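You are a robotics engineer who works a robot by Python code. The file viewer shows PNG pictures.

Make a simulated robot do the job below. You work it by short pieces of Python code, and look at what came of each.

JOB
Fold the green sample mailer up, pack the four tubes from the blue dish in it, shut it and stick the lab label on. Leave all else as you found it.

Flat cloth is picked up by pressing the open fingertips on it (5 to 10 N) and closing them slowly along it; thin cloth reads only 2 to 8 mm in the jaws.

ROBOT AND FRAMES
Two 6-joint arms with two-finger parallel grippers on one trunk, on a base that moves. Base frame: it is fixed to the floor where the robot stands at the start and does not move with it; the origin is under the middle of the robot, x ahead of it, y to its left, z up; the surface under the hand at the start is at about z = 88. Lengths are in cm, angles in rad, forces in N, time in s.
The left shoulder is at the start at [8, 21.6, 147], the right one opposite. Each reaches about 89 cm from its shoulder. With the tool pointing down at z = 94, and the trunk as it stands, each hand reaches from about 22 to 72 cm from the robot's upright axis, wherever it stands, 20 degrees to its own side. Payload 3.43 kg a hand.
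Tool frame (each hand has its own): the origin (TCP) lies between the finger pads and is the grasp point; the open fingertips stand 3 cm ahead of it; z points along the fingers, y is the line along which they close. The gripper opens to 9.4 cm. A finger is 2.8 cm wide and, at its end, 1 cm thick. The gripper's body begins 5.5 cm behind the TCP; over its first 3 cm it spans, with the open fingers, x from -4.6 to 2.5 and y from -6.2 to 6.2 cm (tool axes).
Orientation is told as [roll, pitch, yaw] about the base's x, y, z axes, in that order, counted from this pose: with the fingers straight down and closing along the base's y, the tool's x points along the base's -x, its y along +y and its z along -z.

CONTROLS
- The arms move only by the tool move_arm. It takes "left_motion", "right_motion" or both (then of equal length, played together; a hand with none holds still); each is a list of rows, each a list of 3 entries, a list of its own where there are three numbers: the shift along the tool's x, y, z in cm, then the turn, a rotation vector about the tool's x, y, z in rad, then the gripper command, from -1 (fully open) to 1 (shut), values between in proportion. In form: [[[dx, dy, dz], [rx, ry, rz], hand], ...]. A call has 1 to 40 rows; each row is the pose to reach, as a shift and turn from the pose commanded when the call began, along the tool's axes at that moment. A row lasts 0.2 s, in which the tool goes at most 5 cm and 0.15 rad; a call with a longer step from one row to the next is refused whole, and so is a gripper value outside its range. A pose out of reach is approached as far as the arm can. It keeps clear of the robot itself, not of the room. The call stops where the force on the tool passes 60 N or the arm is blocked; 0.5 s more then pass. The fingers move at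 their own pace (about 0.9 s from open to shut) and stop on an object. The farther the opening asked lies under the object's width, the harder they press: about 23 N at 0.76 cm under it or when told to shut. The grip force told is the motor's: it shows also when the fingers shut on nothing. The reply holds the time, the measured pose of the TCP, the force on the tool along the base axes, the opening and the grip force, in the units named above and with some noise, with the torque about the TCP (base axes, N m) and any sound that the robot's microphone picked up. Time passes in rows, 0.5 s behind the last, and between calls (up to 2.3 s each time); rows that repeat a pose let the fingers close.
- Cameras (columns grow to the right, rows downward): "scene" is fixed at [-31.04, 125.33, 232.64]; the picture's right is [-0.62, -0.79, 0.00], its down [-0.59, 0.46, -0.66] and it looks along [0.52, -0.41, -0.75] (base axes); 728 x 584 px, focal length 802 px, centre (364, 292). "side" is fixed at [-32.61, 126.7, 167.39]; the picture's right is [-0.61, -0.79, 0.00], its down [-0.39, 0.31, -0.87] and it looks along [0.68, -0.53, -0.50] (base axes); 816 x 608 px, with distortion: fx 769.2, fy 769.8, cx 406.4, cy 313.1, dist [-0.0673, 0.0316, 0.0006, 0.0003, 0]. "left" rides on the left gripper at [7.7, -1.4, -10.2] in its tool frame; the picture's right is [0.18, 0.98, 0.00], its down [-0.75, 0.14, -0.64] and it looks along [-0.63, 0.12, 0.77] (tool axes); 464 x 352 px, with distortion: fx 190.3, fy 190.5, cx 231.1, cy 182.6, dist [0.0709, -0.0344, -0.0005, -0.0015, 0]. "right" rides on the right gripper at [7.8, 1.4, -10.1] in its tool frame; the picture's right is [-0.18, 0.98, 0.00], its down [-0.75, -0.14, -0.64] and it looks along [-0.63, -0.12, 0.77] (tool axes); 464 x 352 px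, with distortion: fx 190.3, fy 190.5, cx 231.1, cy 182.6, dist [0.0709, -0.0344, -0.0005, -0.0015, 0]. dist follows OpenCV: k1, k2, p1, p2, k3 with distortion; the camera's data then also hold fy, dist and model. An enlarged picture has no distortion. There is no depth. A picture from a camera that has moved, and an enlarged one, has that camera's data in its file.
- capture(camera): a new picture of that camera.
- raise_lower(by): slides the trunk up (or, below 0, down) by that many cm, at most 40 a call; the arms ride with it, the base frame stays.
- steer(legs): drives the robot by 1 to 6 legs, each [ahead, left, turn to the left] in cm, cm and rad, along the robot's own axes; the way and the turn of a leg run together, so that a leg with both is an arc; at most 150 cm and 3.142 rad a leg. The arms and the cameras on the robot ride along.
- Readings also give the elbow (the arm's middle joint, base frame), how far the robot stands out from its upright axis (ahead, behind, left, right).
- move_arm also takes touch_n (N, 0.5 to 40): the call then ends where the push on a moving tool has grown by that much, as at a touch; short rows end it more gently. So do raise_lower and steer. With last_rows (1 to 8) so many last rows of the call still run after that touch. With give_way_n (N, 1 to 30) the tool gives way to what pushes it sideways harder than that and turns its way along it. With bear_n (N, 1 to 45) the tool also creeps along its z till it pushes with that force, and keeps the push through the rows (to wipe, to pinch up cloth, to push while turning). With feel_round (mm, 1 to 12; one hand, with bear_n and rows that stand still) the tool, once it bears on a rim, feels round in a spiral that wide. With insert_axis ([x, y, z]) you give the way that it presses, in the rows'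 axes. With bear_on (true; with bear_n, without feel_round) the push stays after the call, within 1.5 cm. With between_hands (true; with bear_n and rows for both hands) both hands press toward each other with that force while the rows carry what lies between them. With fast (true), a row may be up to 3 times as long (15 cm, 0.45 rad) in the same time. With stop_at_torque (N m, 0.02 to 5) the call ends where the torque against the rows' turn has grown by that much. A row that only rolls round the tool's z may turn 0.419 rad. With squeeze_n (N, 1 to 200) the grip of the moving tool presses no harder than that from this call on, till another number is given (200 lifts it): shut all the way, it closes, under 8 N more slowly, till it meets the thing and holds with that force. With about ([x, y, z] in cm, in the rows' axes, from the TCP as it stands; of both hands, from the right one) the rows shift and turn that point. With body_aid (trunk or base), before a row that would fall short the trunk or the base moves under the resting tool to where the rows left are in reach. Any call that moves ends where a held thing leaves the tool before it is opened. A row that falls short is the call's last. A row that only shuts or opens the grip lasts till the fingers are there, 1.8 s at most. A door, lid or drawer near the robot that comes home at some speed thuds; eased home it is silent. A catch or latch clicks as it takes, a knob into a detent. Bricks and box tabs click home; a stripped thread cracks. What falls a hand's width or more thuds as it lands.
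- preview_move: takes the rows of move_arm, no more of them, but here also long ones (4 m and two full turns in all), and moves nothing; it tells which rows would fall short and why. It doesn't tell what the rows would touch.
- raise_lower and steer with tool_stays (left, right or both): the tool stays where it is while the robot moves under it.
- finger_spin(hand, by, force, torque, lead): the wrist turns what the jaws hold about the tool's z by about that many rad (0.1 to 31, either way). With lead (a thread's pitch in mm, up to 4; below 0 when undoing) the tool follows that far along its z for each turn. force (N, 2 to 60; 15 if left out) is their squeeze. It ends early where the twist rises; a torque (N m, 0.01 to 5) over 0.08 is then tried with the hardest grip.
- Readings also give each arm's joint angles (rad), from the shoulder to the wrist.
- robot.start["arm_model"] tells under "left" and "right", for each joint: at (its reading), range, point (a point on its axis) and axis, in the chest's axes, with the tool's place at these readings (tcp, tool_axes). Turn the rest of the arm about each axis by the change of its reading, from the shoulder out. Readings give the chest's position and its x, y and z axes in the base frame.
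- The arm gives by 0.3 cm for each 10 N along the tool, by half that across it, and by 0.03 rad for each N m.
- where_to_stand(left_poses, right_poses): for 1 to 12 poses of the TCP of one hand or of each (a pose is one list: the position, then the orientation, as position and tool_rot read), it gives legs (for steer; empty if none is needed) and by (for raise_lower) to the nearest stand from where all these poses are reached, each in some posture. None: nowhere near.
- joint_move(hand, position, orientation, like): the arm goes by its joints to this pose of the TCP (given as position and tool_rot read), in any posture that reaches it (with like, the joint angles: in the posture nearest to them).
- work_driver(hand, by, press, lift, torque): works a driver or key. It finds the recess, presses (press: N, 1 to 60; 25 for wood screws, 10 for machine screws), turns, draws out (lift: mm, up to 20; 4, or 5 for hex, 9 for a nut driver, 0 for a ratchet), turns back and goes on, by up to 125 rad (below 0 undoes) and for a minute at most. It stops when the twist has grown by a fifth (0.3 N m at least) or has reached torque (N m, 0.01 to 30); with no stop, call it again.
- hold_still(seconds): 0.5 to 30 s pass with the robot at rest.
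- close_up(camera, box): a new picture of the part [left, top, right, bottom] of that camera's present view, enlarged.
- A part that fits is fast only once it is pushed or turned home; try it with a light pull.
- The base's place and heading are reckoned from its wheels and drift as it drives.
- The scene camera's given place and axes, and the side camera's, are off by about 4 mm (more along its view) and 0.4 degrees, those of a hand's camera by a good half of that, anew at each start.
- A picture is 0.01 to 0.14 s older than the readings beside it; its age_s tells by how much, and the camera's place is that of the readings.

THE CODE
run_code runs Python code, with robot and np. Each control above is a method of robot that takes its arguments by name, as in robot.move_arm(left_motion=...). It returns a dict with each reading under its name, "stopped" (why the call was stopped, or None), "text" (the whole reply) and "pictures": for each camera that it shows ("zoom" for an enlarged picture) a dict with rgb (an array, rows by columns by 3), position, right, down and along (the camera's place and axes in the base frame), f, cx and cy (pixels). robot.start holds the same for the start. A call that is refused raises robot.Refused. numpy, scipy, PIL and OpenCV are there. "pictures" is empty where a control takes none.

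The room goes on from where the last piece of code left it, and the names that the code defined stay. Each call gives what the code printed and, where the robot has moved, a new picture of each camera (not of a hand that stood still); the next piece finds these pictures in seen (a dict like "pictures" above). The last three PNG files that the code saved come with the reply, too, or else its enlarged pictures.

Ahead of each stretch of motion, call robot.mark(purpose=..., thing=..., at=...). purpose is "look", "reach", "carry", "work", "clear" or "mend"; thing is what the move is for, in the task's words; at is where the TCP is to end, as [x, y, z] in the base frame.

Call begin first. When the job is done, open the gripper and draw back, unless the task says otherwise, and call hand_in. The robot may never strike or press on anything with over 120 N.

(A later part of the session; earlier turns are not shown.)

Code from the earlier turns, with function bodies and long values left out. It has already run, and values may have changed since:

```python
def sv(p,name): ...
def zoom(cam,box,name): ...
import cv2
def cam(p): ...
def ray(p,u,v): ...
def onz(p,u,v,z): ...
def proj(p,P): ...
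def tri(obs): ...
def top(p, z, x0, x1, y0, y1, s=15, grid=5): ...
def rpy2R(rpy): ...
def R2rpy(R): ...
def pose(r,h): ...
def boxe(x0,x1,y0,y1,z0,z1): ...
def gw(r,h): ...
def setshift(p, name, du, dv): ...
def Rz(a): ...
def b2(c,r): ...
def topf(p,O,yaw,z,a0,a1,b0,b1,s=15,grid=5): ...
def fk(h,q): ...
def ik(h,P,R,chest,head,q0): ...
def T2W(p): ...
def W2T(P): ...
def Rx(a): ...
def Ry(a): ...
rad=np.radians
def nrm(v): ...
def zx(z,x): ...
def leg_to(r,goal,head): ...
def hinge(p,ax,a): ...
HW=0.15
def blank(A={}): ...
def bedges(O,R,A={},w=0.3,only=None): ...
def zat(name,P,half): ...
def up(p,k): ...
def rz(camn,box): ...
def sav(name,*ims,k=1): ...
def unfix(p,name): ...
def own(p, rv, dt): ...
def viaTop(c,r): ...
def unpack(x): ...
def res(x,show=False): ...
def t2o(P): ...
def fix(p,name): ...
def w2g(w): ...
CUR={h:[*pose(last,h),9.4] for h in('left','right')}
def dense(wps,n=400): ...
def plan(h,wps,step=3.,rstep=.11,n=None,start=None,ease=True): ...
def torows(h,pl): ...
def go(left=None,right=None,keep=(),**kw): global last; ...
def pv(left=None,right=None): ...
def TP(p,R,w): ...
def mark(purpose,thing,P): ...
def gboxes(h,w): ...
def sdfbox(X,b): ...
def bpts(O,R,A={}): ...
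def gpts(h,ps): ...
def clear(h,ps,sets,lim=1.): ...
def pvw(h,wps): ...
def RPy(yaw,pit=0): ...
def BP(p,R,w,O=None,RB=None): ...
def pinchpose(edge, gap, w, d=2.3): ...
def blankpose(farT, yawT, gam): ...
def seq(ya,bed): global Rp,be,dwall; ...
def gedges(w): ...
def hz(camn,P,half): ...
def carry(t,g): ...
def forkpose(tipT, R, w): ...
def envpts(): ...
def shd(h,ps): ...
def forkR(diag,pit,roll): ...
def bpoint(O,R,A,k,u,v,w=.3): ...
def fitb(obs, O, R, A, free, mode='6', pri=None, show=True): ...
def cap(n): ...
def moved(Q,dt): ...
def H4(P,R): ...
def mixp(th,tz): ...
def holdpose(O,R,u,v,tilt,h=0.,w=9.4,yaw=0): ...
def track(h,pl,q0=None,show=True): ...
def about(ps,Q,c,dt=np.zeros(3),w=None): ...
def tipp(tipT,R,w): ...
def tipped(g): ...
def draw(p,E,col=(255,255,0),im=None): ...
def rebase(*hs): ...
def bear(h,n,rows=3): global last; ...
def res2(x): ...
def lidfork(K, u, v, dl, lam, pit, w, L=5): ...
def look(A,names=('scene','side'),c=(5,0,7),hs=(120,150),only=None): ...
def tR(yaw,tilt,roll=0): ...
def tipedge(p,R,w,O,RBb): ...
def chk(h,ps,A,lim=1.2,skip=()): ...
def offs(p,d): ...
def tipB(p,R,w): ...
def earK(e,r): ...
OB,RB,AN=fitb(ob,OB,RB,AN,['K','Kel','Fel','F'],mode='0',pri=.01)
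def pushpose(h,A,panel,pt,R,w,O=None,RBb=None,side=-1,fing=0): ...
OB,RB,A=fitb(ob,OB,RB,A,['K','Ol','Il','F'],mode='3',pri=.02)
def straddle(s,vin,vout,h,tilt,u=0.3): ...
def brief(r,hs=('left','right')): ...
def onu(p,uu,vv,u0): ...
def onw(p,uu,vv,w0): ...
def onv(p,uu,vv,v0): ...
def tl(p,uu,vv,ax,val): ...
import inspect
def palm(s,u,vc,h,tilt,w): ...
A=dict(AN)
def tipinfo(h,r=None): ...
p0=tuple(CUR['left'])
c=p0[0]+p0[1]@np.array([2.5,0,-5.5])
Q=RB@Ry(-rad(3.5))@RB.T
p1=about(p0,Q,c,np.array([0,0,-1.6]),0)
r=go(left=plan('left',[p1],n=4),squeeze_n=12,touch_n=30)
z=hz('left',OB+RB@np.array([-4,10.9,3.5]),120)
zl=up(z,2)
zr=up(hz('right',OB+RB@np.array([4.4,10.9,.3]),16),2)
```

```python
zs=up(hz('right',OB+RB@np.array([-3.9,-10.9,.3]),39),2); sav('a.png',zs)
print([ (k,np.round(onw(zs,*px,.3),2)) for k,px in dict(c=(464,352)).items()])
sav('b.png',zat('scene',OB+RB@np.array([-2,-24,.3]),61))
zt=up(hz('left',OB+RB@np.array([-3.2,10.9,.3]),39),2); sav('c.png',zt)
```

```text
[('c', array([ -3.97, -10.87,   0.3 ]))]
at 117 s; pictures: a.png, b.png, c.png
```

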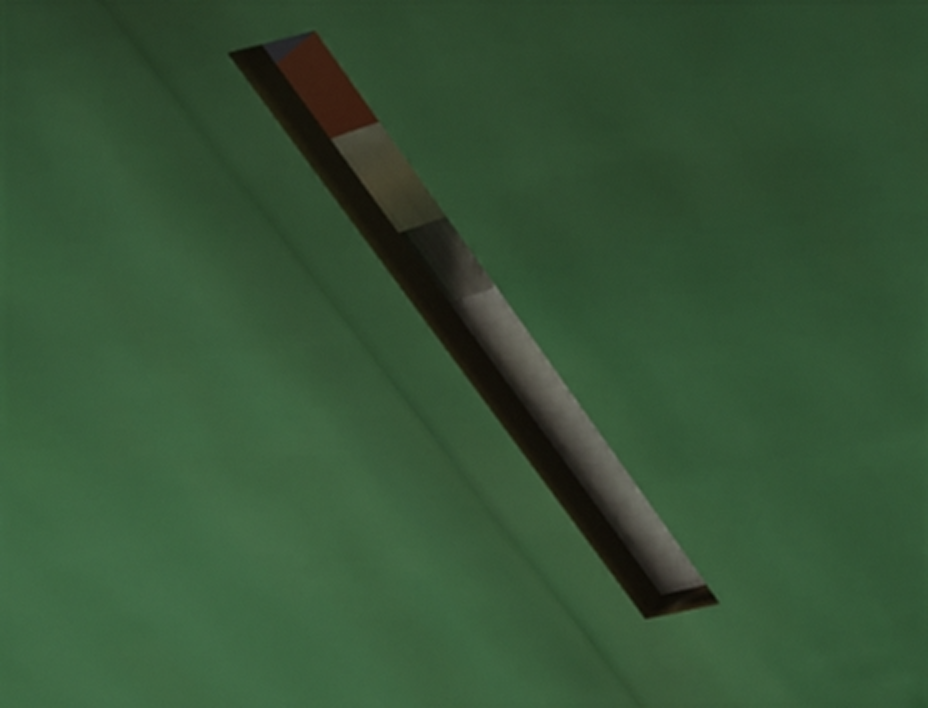

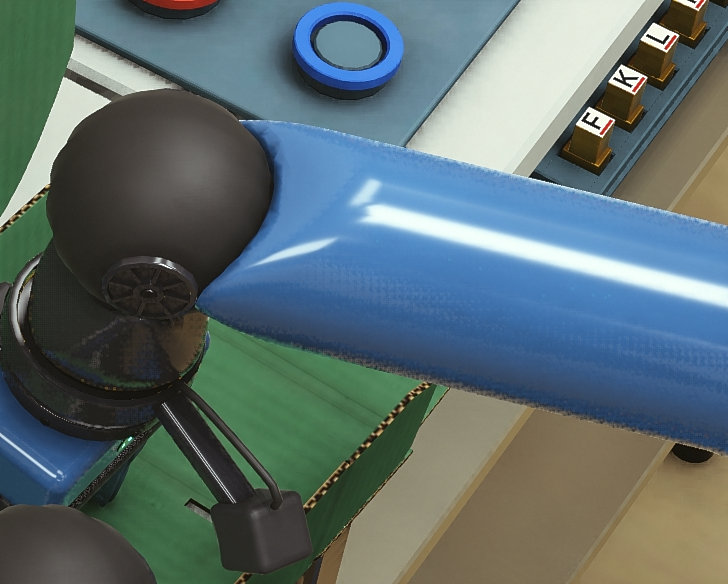

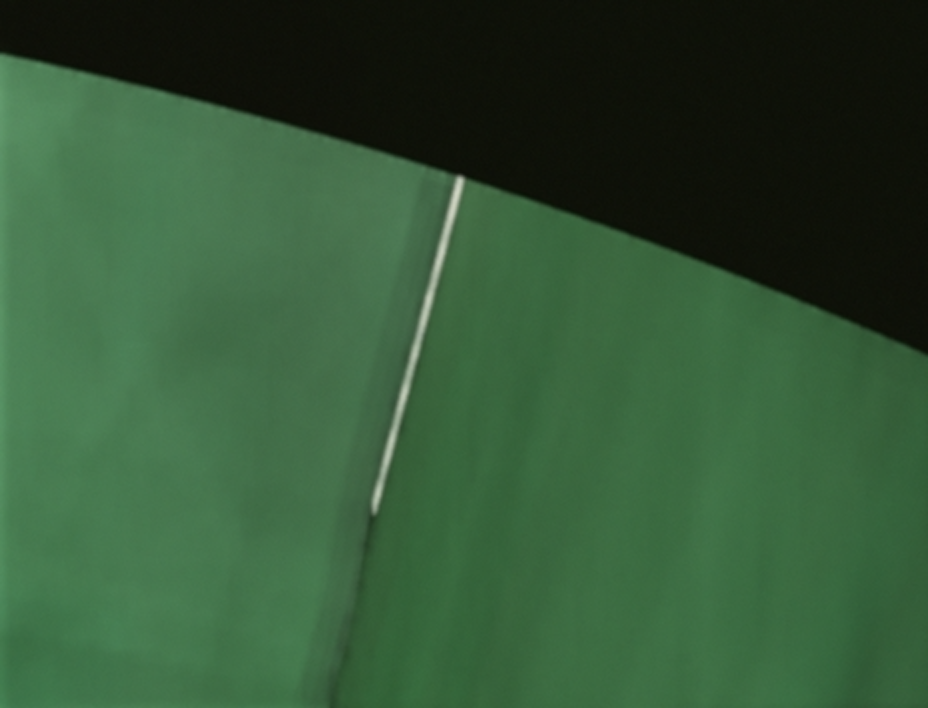

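```python
r=robot.move_arm(left_motion=[[[0,0,0],[0,0,0],1]]*2,squeeze_n=200); last=r; brief(r)
print(tipinfo('left'))
sav('a.png',up(hz('right',OB+RB@np.array([3.9,10.9,.3]),32),2))
z=hz('left',OB+RB@np.array([-4,10.9,3.5]),120); sav('c.png',up(z,2))
zt=up(hz('left',OB+RB@np.array([-3.2,10.9,.3]),39),2); sav('b.png',zt)
```

```text
stopped: None
left T [9.17 6.58 4.11] z [ 0.56 -0.04 -0.83] F [-4.1  3.8  7.4] M [-0.04  0.44  0.  ] w 1.37 g 23.4 q [-0.36, -0.105, 0.0, 1.742, -0.192, -1.079, 0.358]
right T [ 5.73 -8.21  3.57] z [ 0.16 -0.02 -0.99] F [ 1.4 -0.2 23. ] M [-0.15  0.18 -0.2 ] w 9.4 g 0.0 q [-0.445, 0.082, 0.0, 1.618, -0.075, -1.566, 0.517]
  > left_mean force: [-4.79, 2.11, 7.16]
  > right_mean force: [1.26, 0.07, 23.91]
  > right_still pressing with: 24
[ 3.76 11.28  0.87]
at 118 s; pictures: scene, side, a.png, c.png, b.png
```

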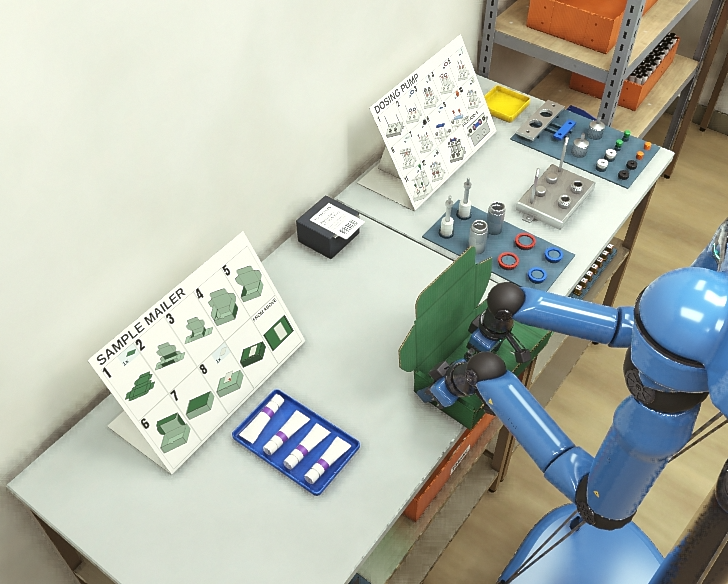

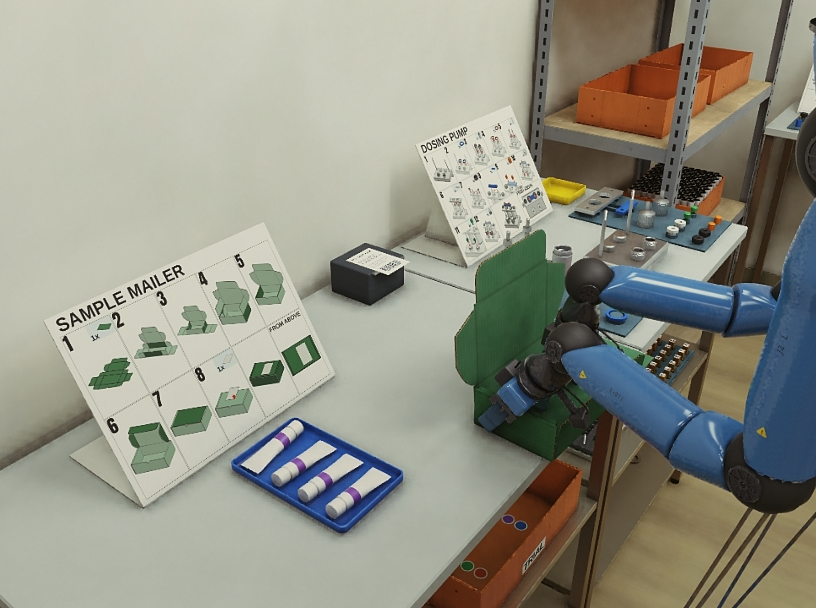

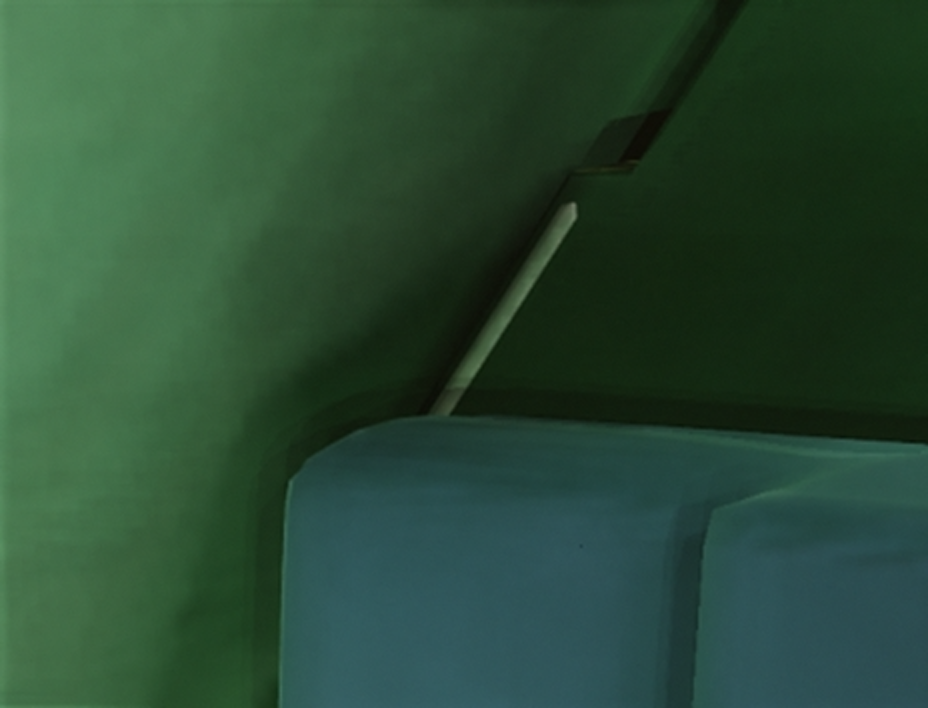

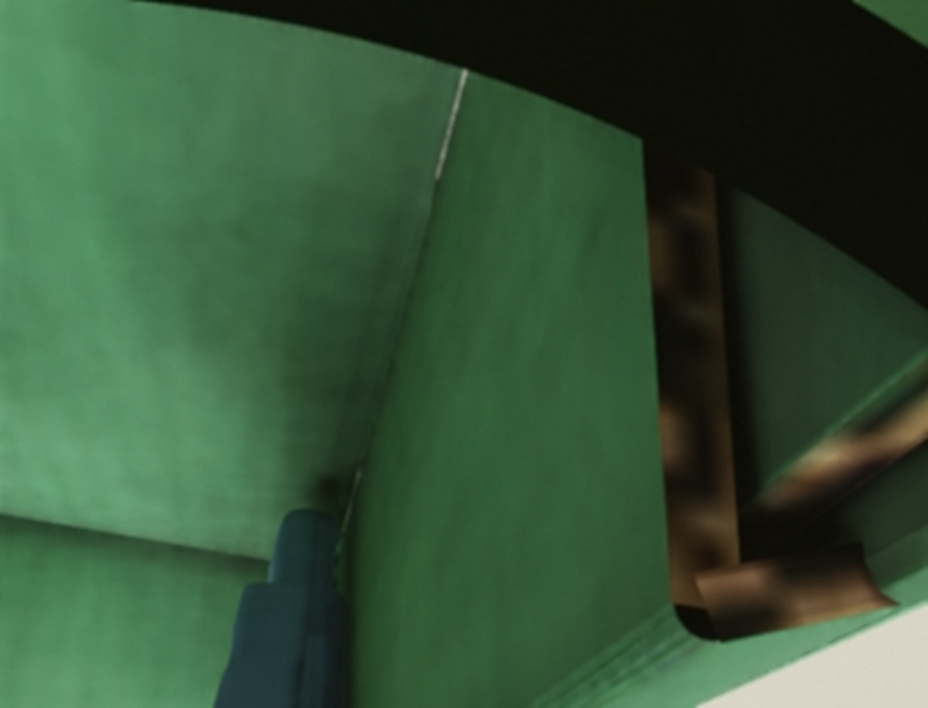

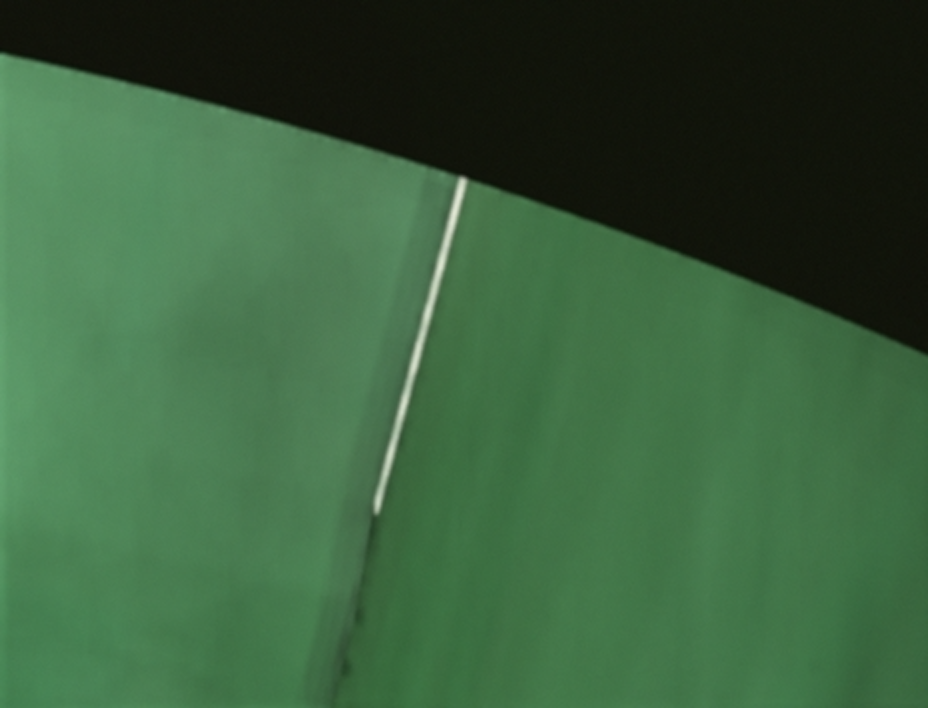

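```python
zr=up(hz('right',OB+RB@np.array([2.7,10.9,.4]),10),2); sav('a.png',cv2.convertScaleAbs(zr['rgb'],alpha=3.0))
print(zr['f'],zr['rgb'].shape)
```

```text
5082.2 (708, 928, 3)
at 118 s; pictures: a.png
```

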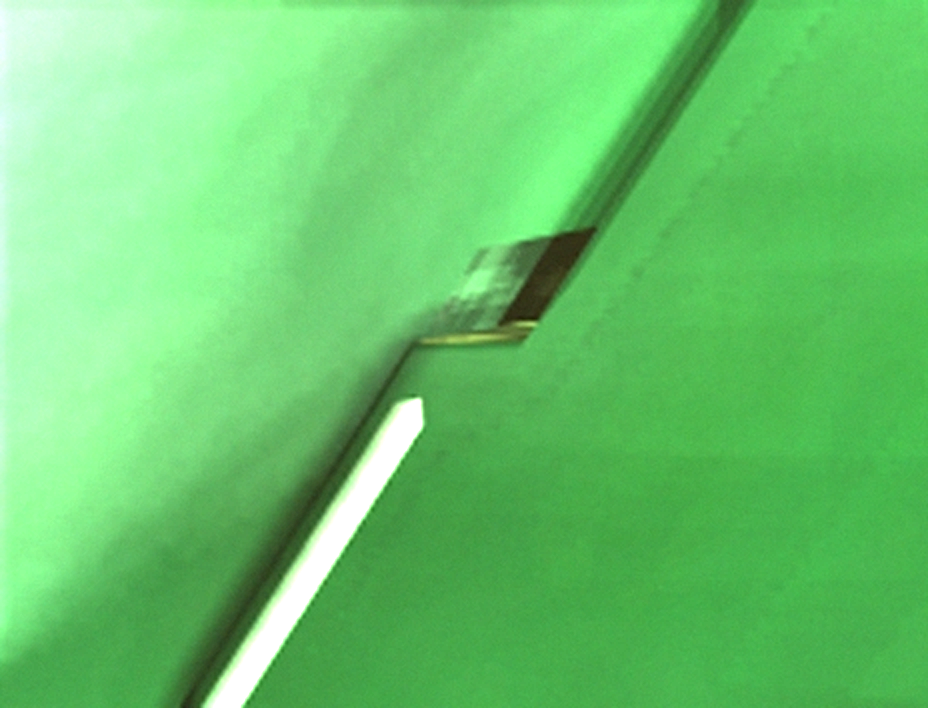

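```python
c0=onw(zr,482,250,.3); print('slot corner',c0,'occl',onw(zr,595,228,.3))
for nm,px in dict(root=(527,340),tip=(415,345),bead=(412,410),edge=(755,0),wallbot=(555,238),beadlo=(203,707),beadhi=(243,707)).items():
    print(nm,[list(onv(zr,*px,v-10.73+c0[1])-c0+[2.4,10.73,.3]) for v in (10.7,10.8,10.9)] and np.round([onv(zr,*px,v-10.73+c0[1])-c0+[2.4,10.73,.3] for v in (10.7,10.8,10.9)],2).tolist())
for nm,px in dict(a=(229,53),b=(316,31),c=(719,602),d=(646,618),e=(662,594),f=(706,585)).items(): print(nm,onw(zs,*px,.3))
for px in [(460,178),(376,513),(335,705)]: print(onw(zt,*px,.45))
```

```text
slot corner [ 2.37 10.85  0.3 ] occl [ 2.36 11.12  0.3 ]
root [[2.49, 10.7, 0.59], [2.57, 10.8, 0.5], [2.65, 10.9, 0.41]]
tip [[2.69, 10.7, 0.31], [2.77, 10.8, 0.21], [2.85, 10.9, 0.12]]
bead [[2.83, 10.7, 0.41], [2.92, 10.8, 0.32], [3.0, 10.9, 0.22]]
edge [[1.46, 10.7, 0.61], [1.54, 10.8, 0.51], [1.61, 10.9, 0.42]]
wallbot [[2.23, 10.7, 0.5], [2.31, 10.8, 0.4], [2.39, 10.9, 0.31]]
beadlo [[3.9, 10.7, 0.36], [3.99, 10.8, 0.27], [4.09, 10.9, 0.17]]
beadhi [[3.82, 10.7, 0.47], [3.91, 10.8, 0.38], [4.0, 10.9, 0.29]]
a [ -5.46 -10.94   0.3 ]
b [ -5.46 -10.48   0.3 ]
c [ -2.4  -10.48   0.3 ]
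d [ -2.4  -10.94   0.3 ]
e [ -2.51 -10.76   0.3 ]
f [ -2.51 -10.49   0.3 ]
[-3.83 10.69  0.45]
[-2.72 10.7   0.45]
[-1.93 10.74  0.45]
at 118 s; pictures: none, as the robot has not moved
```

```python
rebase('left'); p0=tuple(CUR['left']); c=p0[0]+p0[1]@np.array([2.5,0,-5.5])
Q=RB@Ry(-rad(2))@RB.T
p1=about(p0,Q,c,np.array([0,0,-1.65]),0)
r=go(left=plan('left',[p1],n=4),squeeze_n=10,keep=('left',))
print(tipinfo('left'), (RB.T@(pose(r,'left')[0]+pose(r,'left')[1]@np.array([2.5,0,-5.5])-OB)).round(2))
zr=up(hz('right',OB+RB@np.array([2.7,10.9,.4]),10),2); sav('a.png',cv2.convertScaleAbs(zr['rgb'],alpha=3.0))
sav('b.png',up(cap('left'),2))
sav('c.png',zat('side',OB+RB@np.array([-2,11,5.]),68))
```

```text
left err 1.28 0.013
stopped: None
left T [9.22 6.7  3.91] z [ 0.58 -0.04 -0.82] F [-5.2 11.7 37.5] M [0.2  1.24 0.07] w 1.41 g 9.6 q [-0.363, -0.106, 0.0, 1.728, -0.204, -1.044, 0.372]
right T [ 5.69 -8.21  3.58] z [ 0.17 -0.02 -0.99] F [ 5.9 -3.5 25.3] M [-0.13  0.06 -0.22] w 9.4 g 0.0 q [-0.445, 0.08, 0.0, 1.614, -0.08, -1.555, 0.518]
  > right_still pressing with: 24
[ 3.87 11.41  0.68] [-1.96 11.38  6.96]
at 119 s; pictures: scene, side, a.png, b.png, c.png
```

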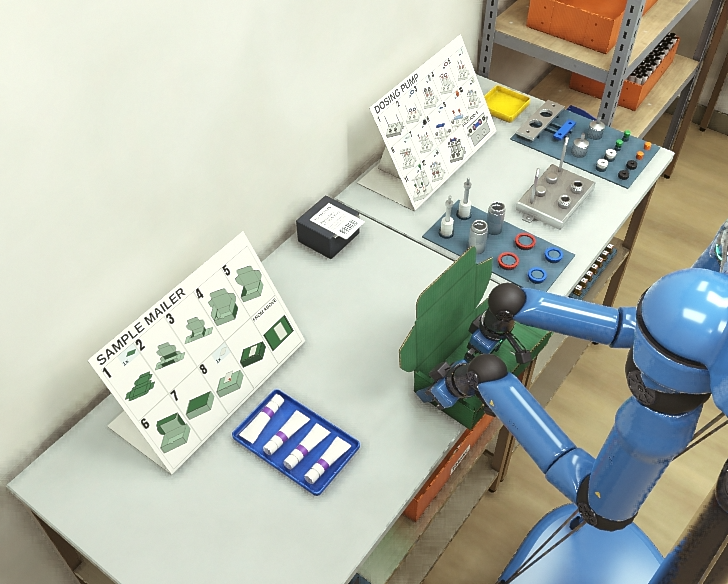

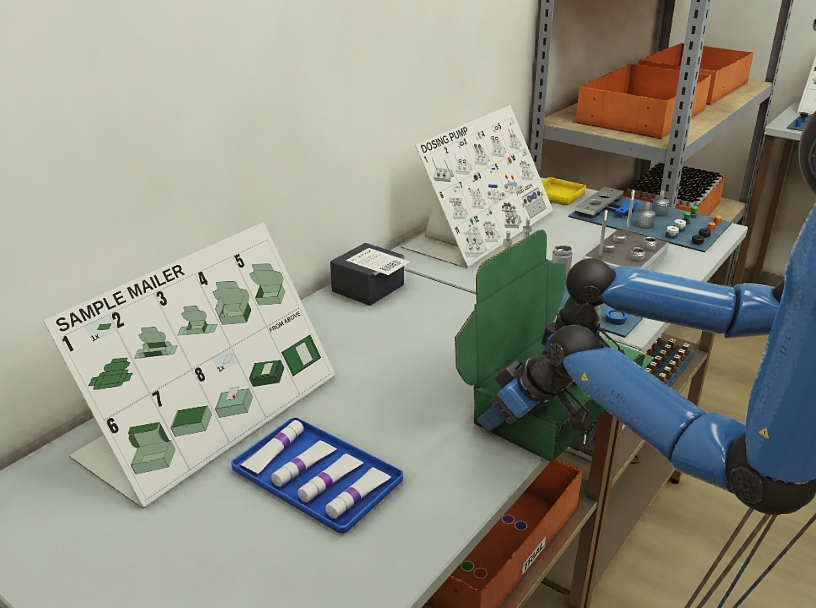

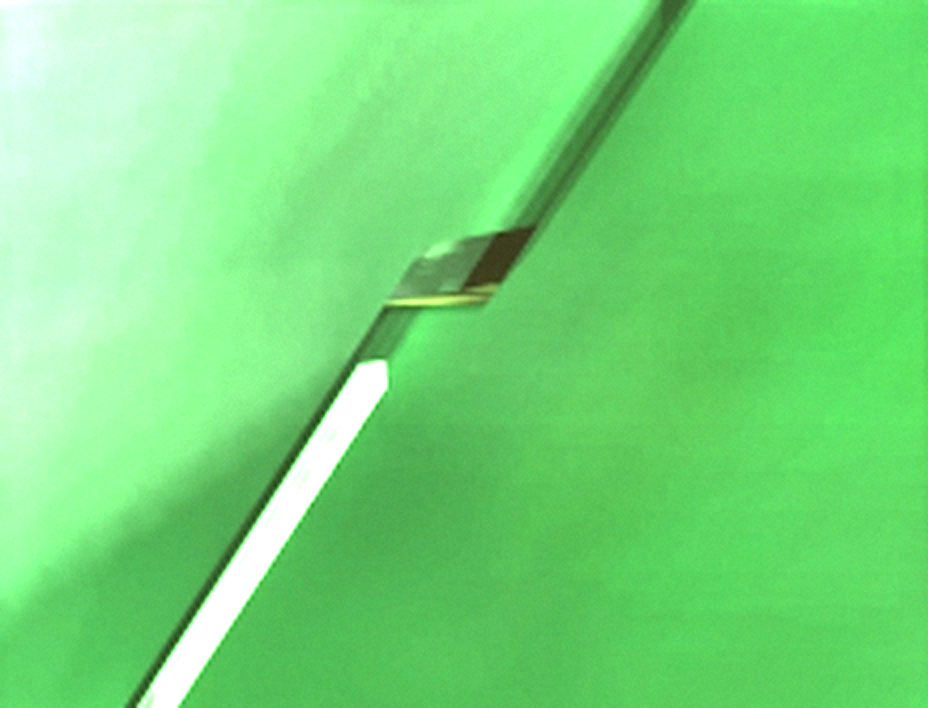

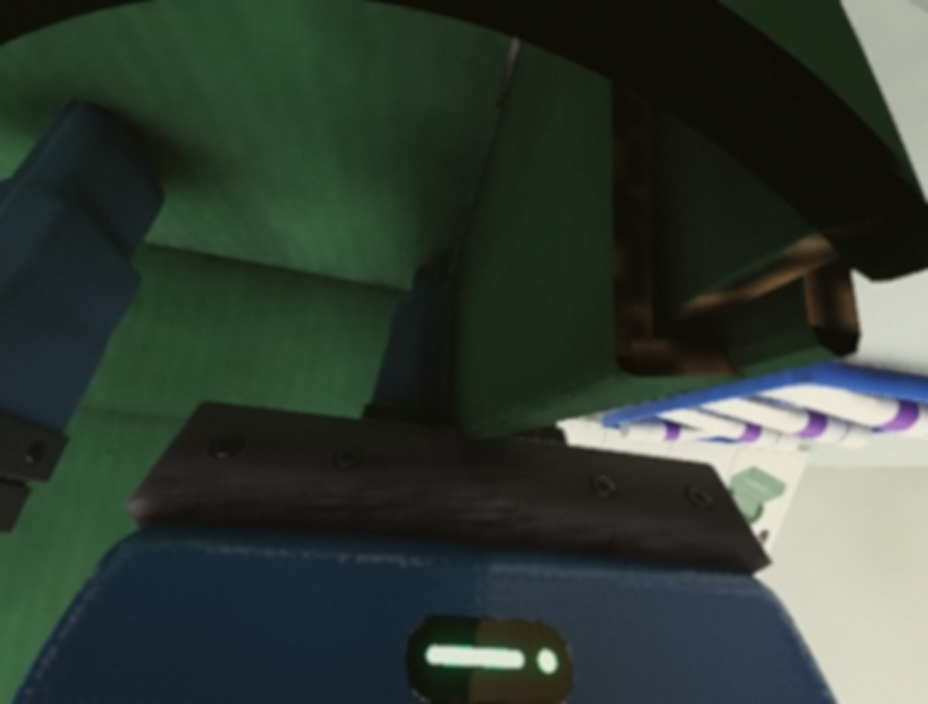

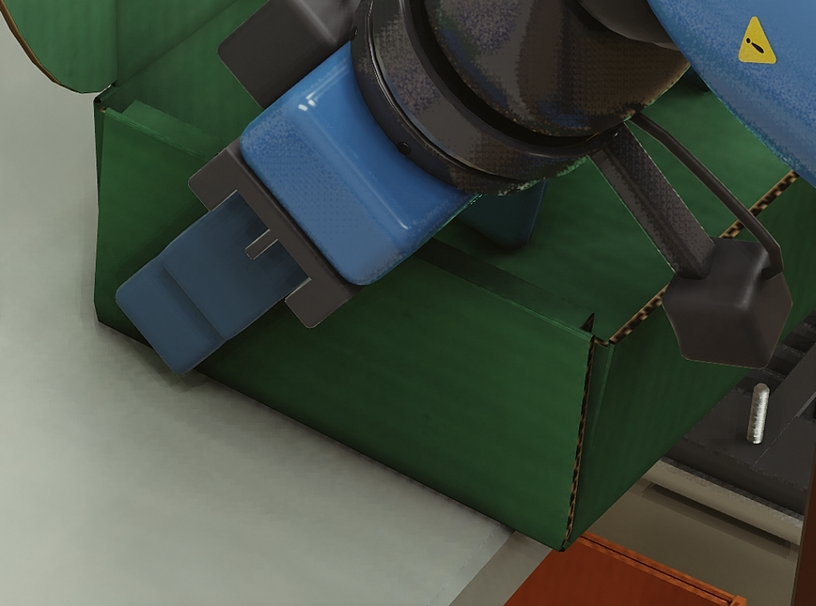

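```python
z=up(hz('left',OB+RB@np.array([-5,11.1,5.]),120),2); sav('c.png',cv2.convertScaleAbs(z['rgb'],alpha=1.6))
zt=up(hz('left',OB+RB@np.array([-3.2,10.9,.3]),39),2); sav('b.png',cv2.convertScaleAbs(zt['rgb'],alpha=1.6))
c0=onw(zr,420,258,.3); print('slot corner',c0,'occl',onw(zr,535,226,.3))
for nm,px in dict(root=(487,303),tip=(385,305),bead=(375,372),edge=(697,0)).items():
    print(nm,np.round([onv(zr,*px,v-10.73+c0[1])-c0+[2.4,10.73,.3] for v in (10.7,10.8,10.9)],2).tolist())
```

```text
slot corner [ 2.37 10.65  0.3 ] occl [ 2.33 10.92  0.3 ]
root [[2.36, 10.7, 0.58], [2.44, 10.8, 0.49], [2.52, 10.9, 0.4]]
tip [[2.53, 10.7, 0.32], [2.62, 10.8, 0.22], [2.7, 10.9, 0.13]]
bead [[2.69, 10.7, 0.41], [2.78, 10.8, 0.31], [2.86, 10.9, 0.22]]
edge [[1.44, 10.7, 0.6], [1.51, 10.8, 0.51], [1.59, 10.9, 0.42]]
at 119 s; pictures: c.png, b.png
```

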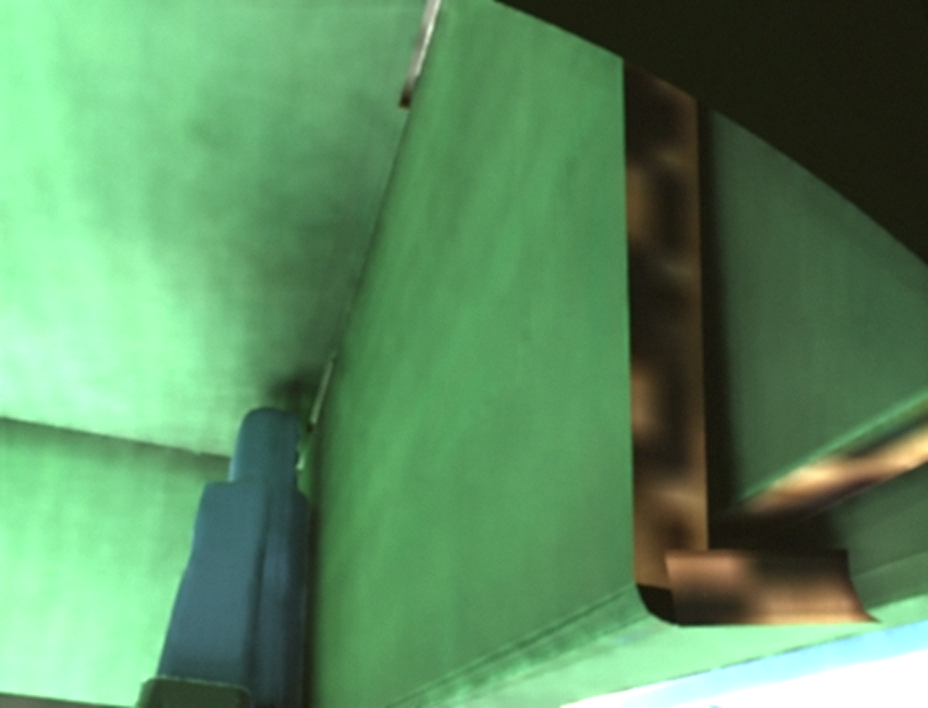

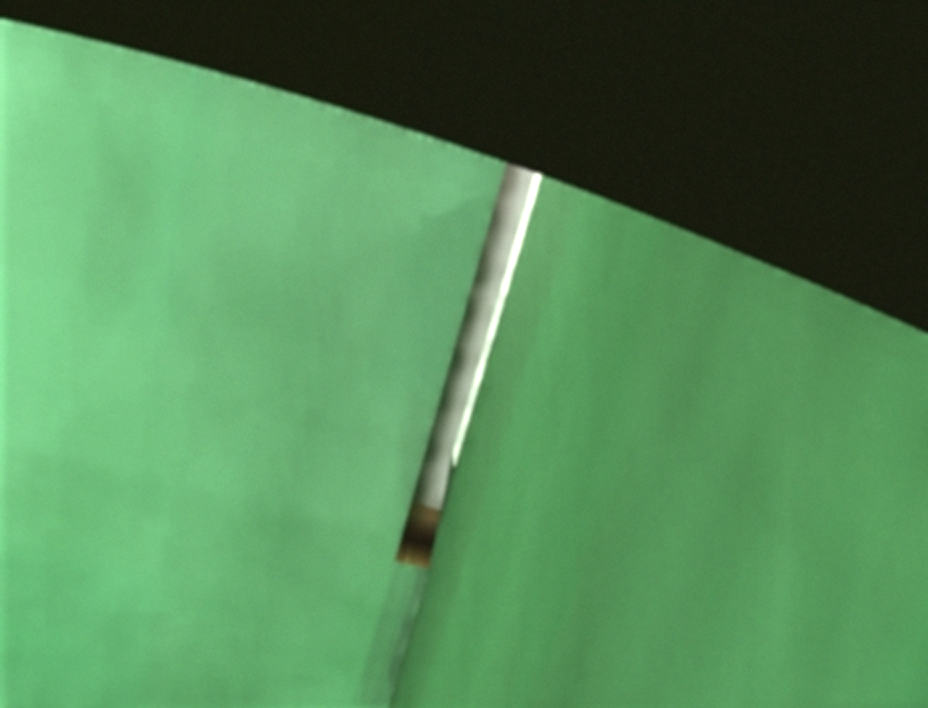

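```python
for nm,px in dict(in_top_inner=(636,582),in_low_inner=(624,60),in_low_outer=(696,100),S_under_in=(668,552),S_under_out=(847,550),S_top_in=(678,622),S_top_out=(875,622)).items():
    print(nm,np.round(onu(z,*px,-7.12),2))
for px in [(508,165),(398,560),(428,567),(455,462),(538,176)]: print(onw(zt,*px,.3))
print(last['text'][-600:])
```

```text
in_top_inner [-7.12 10.97  7.17]
in_low_inner [-7.12 10.92  5.27]
in_low_outer [-7.12 11.19  5.36]
S_under_in [-7.12 11.07  7.06]
S_under_out [-7.12 11.66  6.96]
S_top_in [-7.12 11.1   7.27]
S_top_out [-7.12 11.74  7.17]
[-3.81 10.85  0.3 ]
[-2.43 10.85  0.3 ]
[-2.43 10.96  0.3 ]
[-2.85 10.95  0.3 ]
[-3.8  10.95  0.3 ]
1.51]
right_tool_rot: [0.0, -0.167, 0.178]
right_ft_force: [6.6, -1.8, 25.3]
right_still pressing with: 24
right_torque: [-0.14, 0.02, -0.22]
right_width: 9.4
right_grip_force: 0.0
right_joint angles: [-0.445, 0.08, 0.0, 1.614, -0.08, -1.555, 0.518]
right_elbow: [10.04, 17.7, 111.48]
left joints allow a turn about the tool's z of: [3.316, -2.618]
trunk travel left (down, up): [-80.2, 3.8]
robot x, y, heading: [-8.26, 32.36, 0.26]
stands out: [51.9, 37.2, 36.2, 32.3]
chest position: [-8.85, 32.19, 146.9]
chest axes: [[0.9669, 0.2551, 0.0051], [-0.2551, 0.9669, -0.0006], [-0.0051, -0.0007, 1.0]]
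at 119 s; pictures: none, as the robot has not moved
```

```python
p1=offs(tuple(CUR['left']),(-.1,.15,-.65))
r=go(left=plan('left',[p1],n=3),squeeze_n=5,keep=('left',))
print(tipinfo('left'))
z=up(hz('left',OB+RB@np.array([-5,11.1,5.]),120),2); sav('c.png',cv2.convertScaleAbs(z['rgb'],alpha=1.6))
zr=up(hz('right',OB+RB@np.array([2.7,10.9,.4]),10),2); sav('a.png',cv2.convertScaleAbs(zr['rgb'],alpha=3.0))
```

```text
left err 1.88 0.022
stopped: None
left T [9.03 6.58 3.86] z [ 0.57 -0.04 -0.82] F [-5.3  8.3 49.9] M [0.27 2.03 0.05] w 1.46 g 6.1 q [-0.358, -0.101, 0.0, 1.723, -0.192, -1.051, 0.36]
right T [ 5.64 -8.21  3.52] z [ 0.17 -0.01 -0.99] F [ 7.7 -1.1 23.7] M [-0.19 -0.02 -0.19] w 9.4 g 0.0 q [-0.447, 0.08, 0.0, 1.614, -0.08, -1.553, 0.518]
  > right_still pressing with: 24
[ 3.66 11.27  0.62]
at 122 s; pictures: scene, side, c.png, a.png
```

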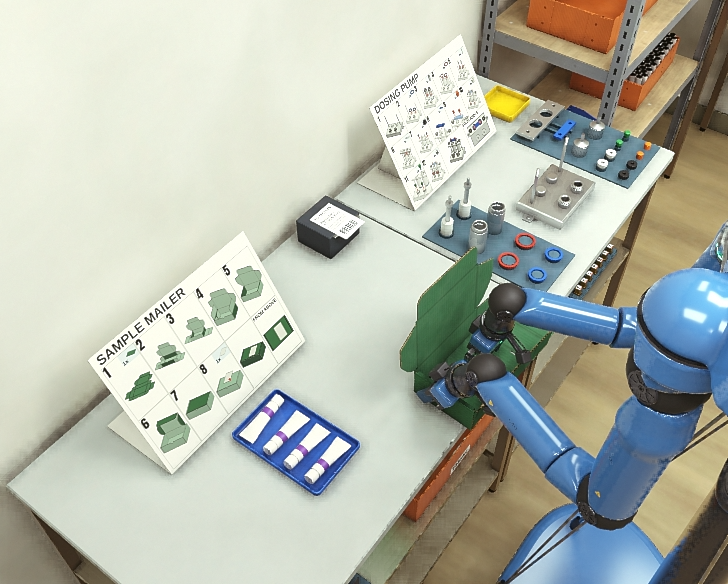

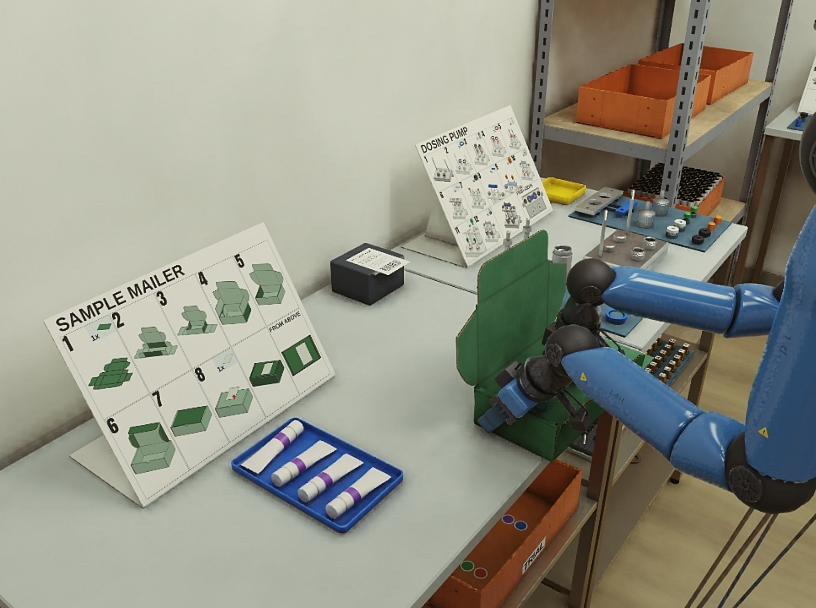

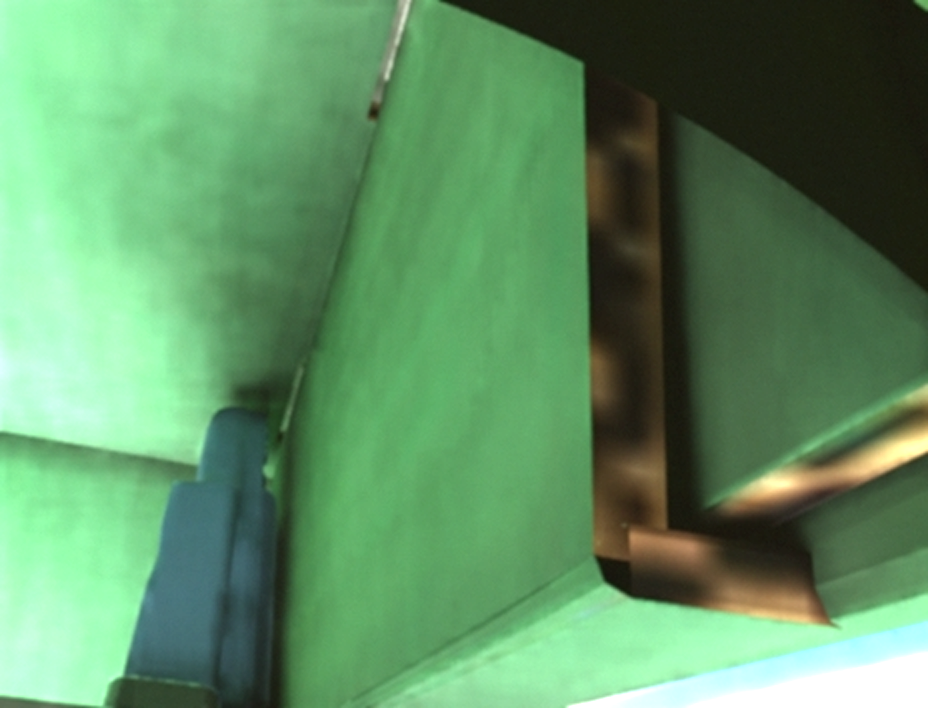

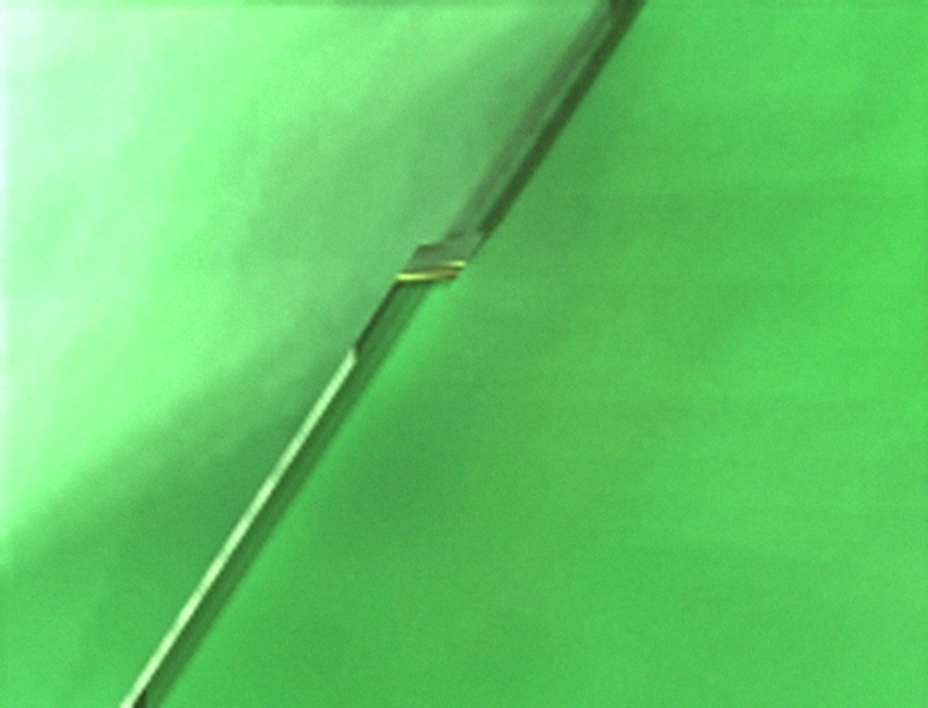

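```python
for nm,px in dict(in_top_inner=(593,555),in_low_inner=(584,62),S_under_in=(630,526),S_under_out=(808,548),S_top_in=(632,596),S_top_out=(836,626)).items():
    print(nm,np.round(onu(z,*px,-7.12),2))
print(last['text']); print([k for k in last.keys()])
```

```text
in_top_inner [-7.12 10.72  7.11]
in_low_inner [-7.12 10.68  5.45]
S_under_in [-7.12 10.82  7.01]
S_under_out [-7.12 11.35  6.98]
S_top_in [-7.12 10.83  7.2 ]
S_top_out [-7.12 11.42  7.2 ]
clock: 119.8
left_position: [36.6, 54.14, 91.79]
left_tool_rot: [-0.011, -0.604, 0.217]
left_ft_force: [-7.3, 6.6, 49.9]
left_torque: [-0.29, 2.03, 0.05]
left_width: 1.46
left_grip_force: 6.1
left_joint angles: [-0.358, -0.101, 0.0, 1.723, -0.192, -1.051, 0.36]
left_elbow: [-5.84, 54.9, 110.44]
right_position: [37.31, 38.98, 91.45]
right_tool_rot: [0.001, -0.169, 0.18]
right_ft_force: [7.7, 1.0, 23.7]
right_still pressing with: 24
right_torque: [-0.18, -0.07, -0.19]
right_width: 9.4
right_grip_force: 0.0
right_joint angles: [-0.447, 0.08, 0.0, 1.614, -0.08, -1.553, 0.518]
right_elbow: [10.04, 17.7, 111.48]
left joints allow a turn about the tool's z of: [3.316, -2.618]
trunk travel left (down, up): [-80.2, 3.8]
robot x, y, heading: [-8.25, 32.35, 0.26]
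stands out: [51.9, 37.2, 36.2, 32.3]
chest position: [-8.89, 32.14, 146.88]
chest axes: [[0.967, 0.2546, 0.0055], [-0.2546, 0.967, -0.0004], [-0.0054, -0.001, 1.0]]
['stopped', 'text', 'clock', 'left_position', 'left_tool_rot', 'left_ft_force', 'left_torque', 'left_width', 'left_grip_force', 'left_joint angles', 'left_elbow', 'right_position', 'right_tool_rot', 'right_ft_force', 'right_still pressing with', 'right_torque', 'right_width', 'right_grip_force', 'right_joint angles', 'right_elbow', "left joints allow a turn about the tool's z of", 'trunk travel left (down, up)', 'robot x, y, heading', 'stands out', 'chest position', 'chest axes', 'pictures']
at 122 s; pictures: none, as the robot has not moved
```

```python
p1=offs(tuple(CUR['left']),(0,-.1,2.9)); p2=offs(p1,(0,0,.4)); p2=(p2[0],p2[1],2.8)
mark('clear','left side wall of the mailer',p2[0])
r=go(left=plan('left',[p1],n=3)+[p2],squeeze_n=200,keep=('left',))
print(tipinfo('left'))
z=up(hz('left',OB+RB@np.array([-5,11.1,5.]),120),2); sav('c.png',cv2.convertScaleAbs(z['rgb'],alpha=1.6))
zr=up(hz('right',OB+RB@np.array([2.7,10.9,.4]),20),2); sav('a.png',cv2.convertScaleAbs(zr['rgb'],alpha=3.0))
```

```text
left err 0.31 0.009
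stopped: None
left T [9.1  6.49 5.02] z [ 0.59 -0.04 -0.81] F [-0.1  0.  -0.4] M [ 0.02 -0.01  0.02] w 2.87 g 0.0 q [-0.37, -0.124, 0.0, 1.773, -0.213, -1.049, 0.374]
right T [ 5.67 -8.26  3.51] z [ 0.15 -0.01 -0.99] F [ 1.  -1.5 24.8] M [-0.13  0.28 -0.21] w 9.33 g 0.0 q [-0.445, 0.08, 0.0, 1.621, -0.075, -1.569, 0.518]
  > right_still pressing with: 24
[ 3.84 11.19  1.8 ]
at 125 s; pictures: scene, left, side, c.png, a.png
```

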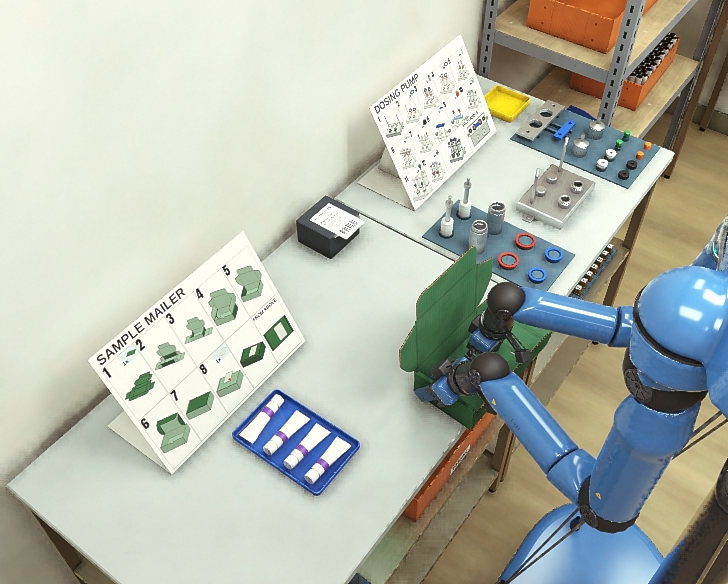

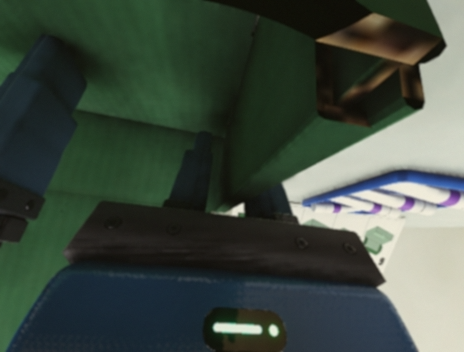

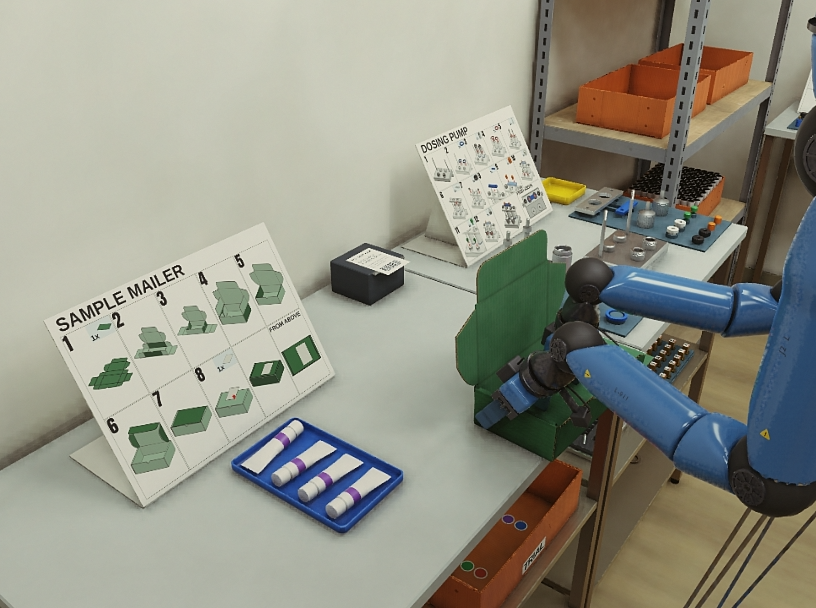

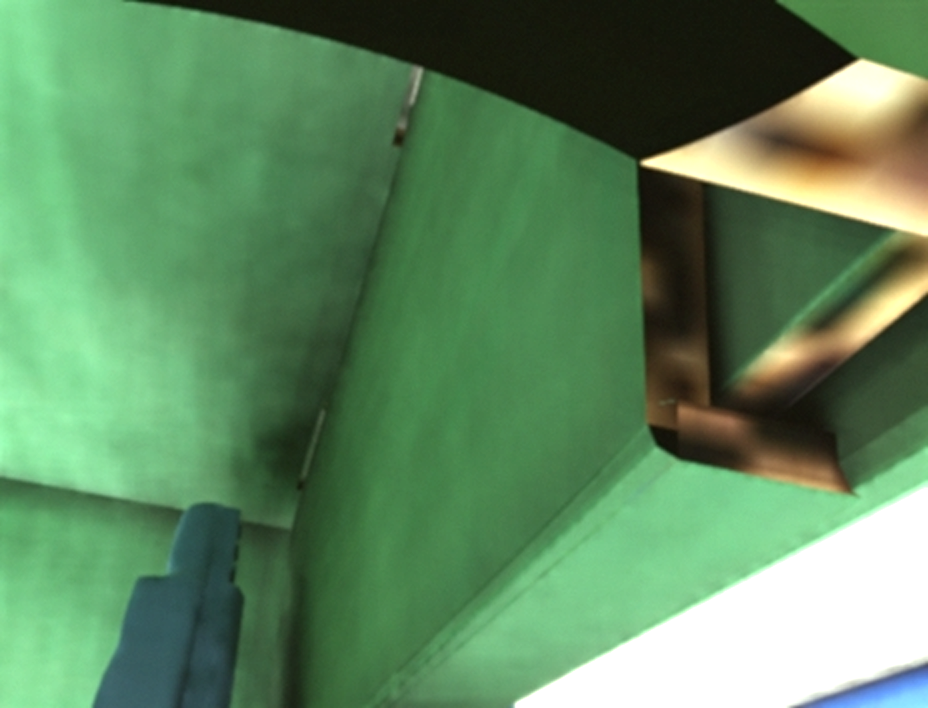

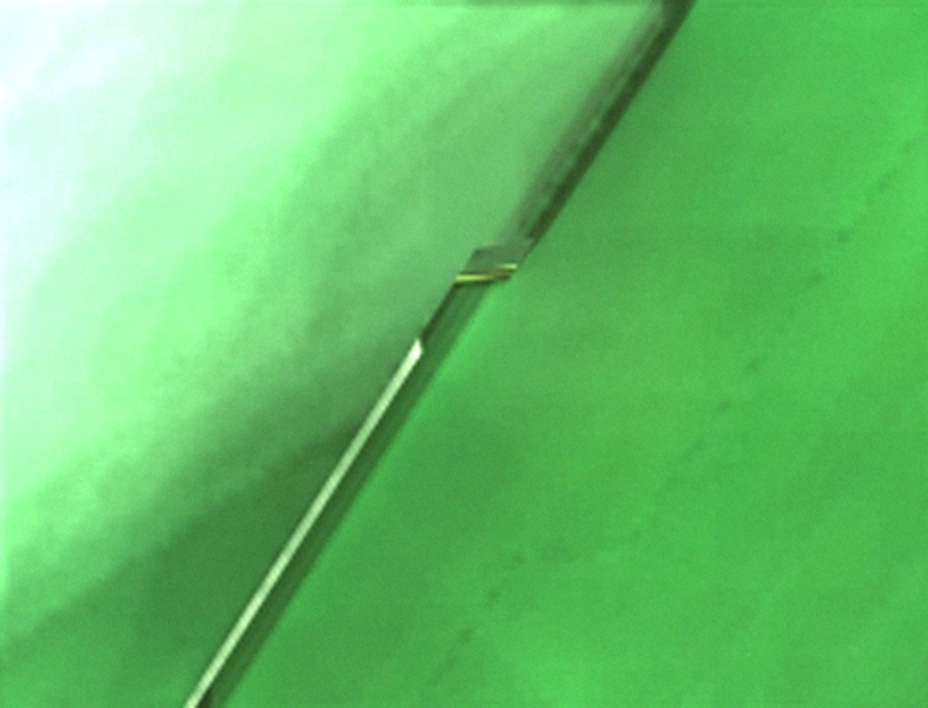

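```python
AN.update(K=86.5,F=87.5,Ol=90,Il=180,Kel=90,Fel=90,Ker=0,Fer=0)
V=look(AN,c=(3,-3,9),hs=(120,150))
p=cap('right'); sav('a.png',draw(up(p,2),bedges(OB,RB,AN,w=.15),(255,0,0)))
```

```text
at 125 s; pictures: b.png, c.png, a.png
```

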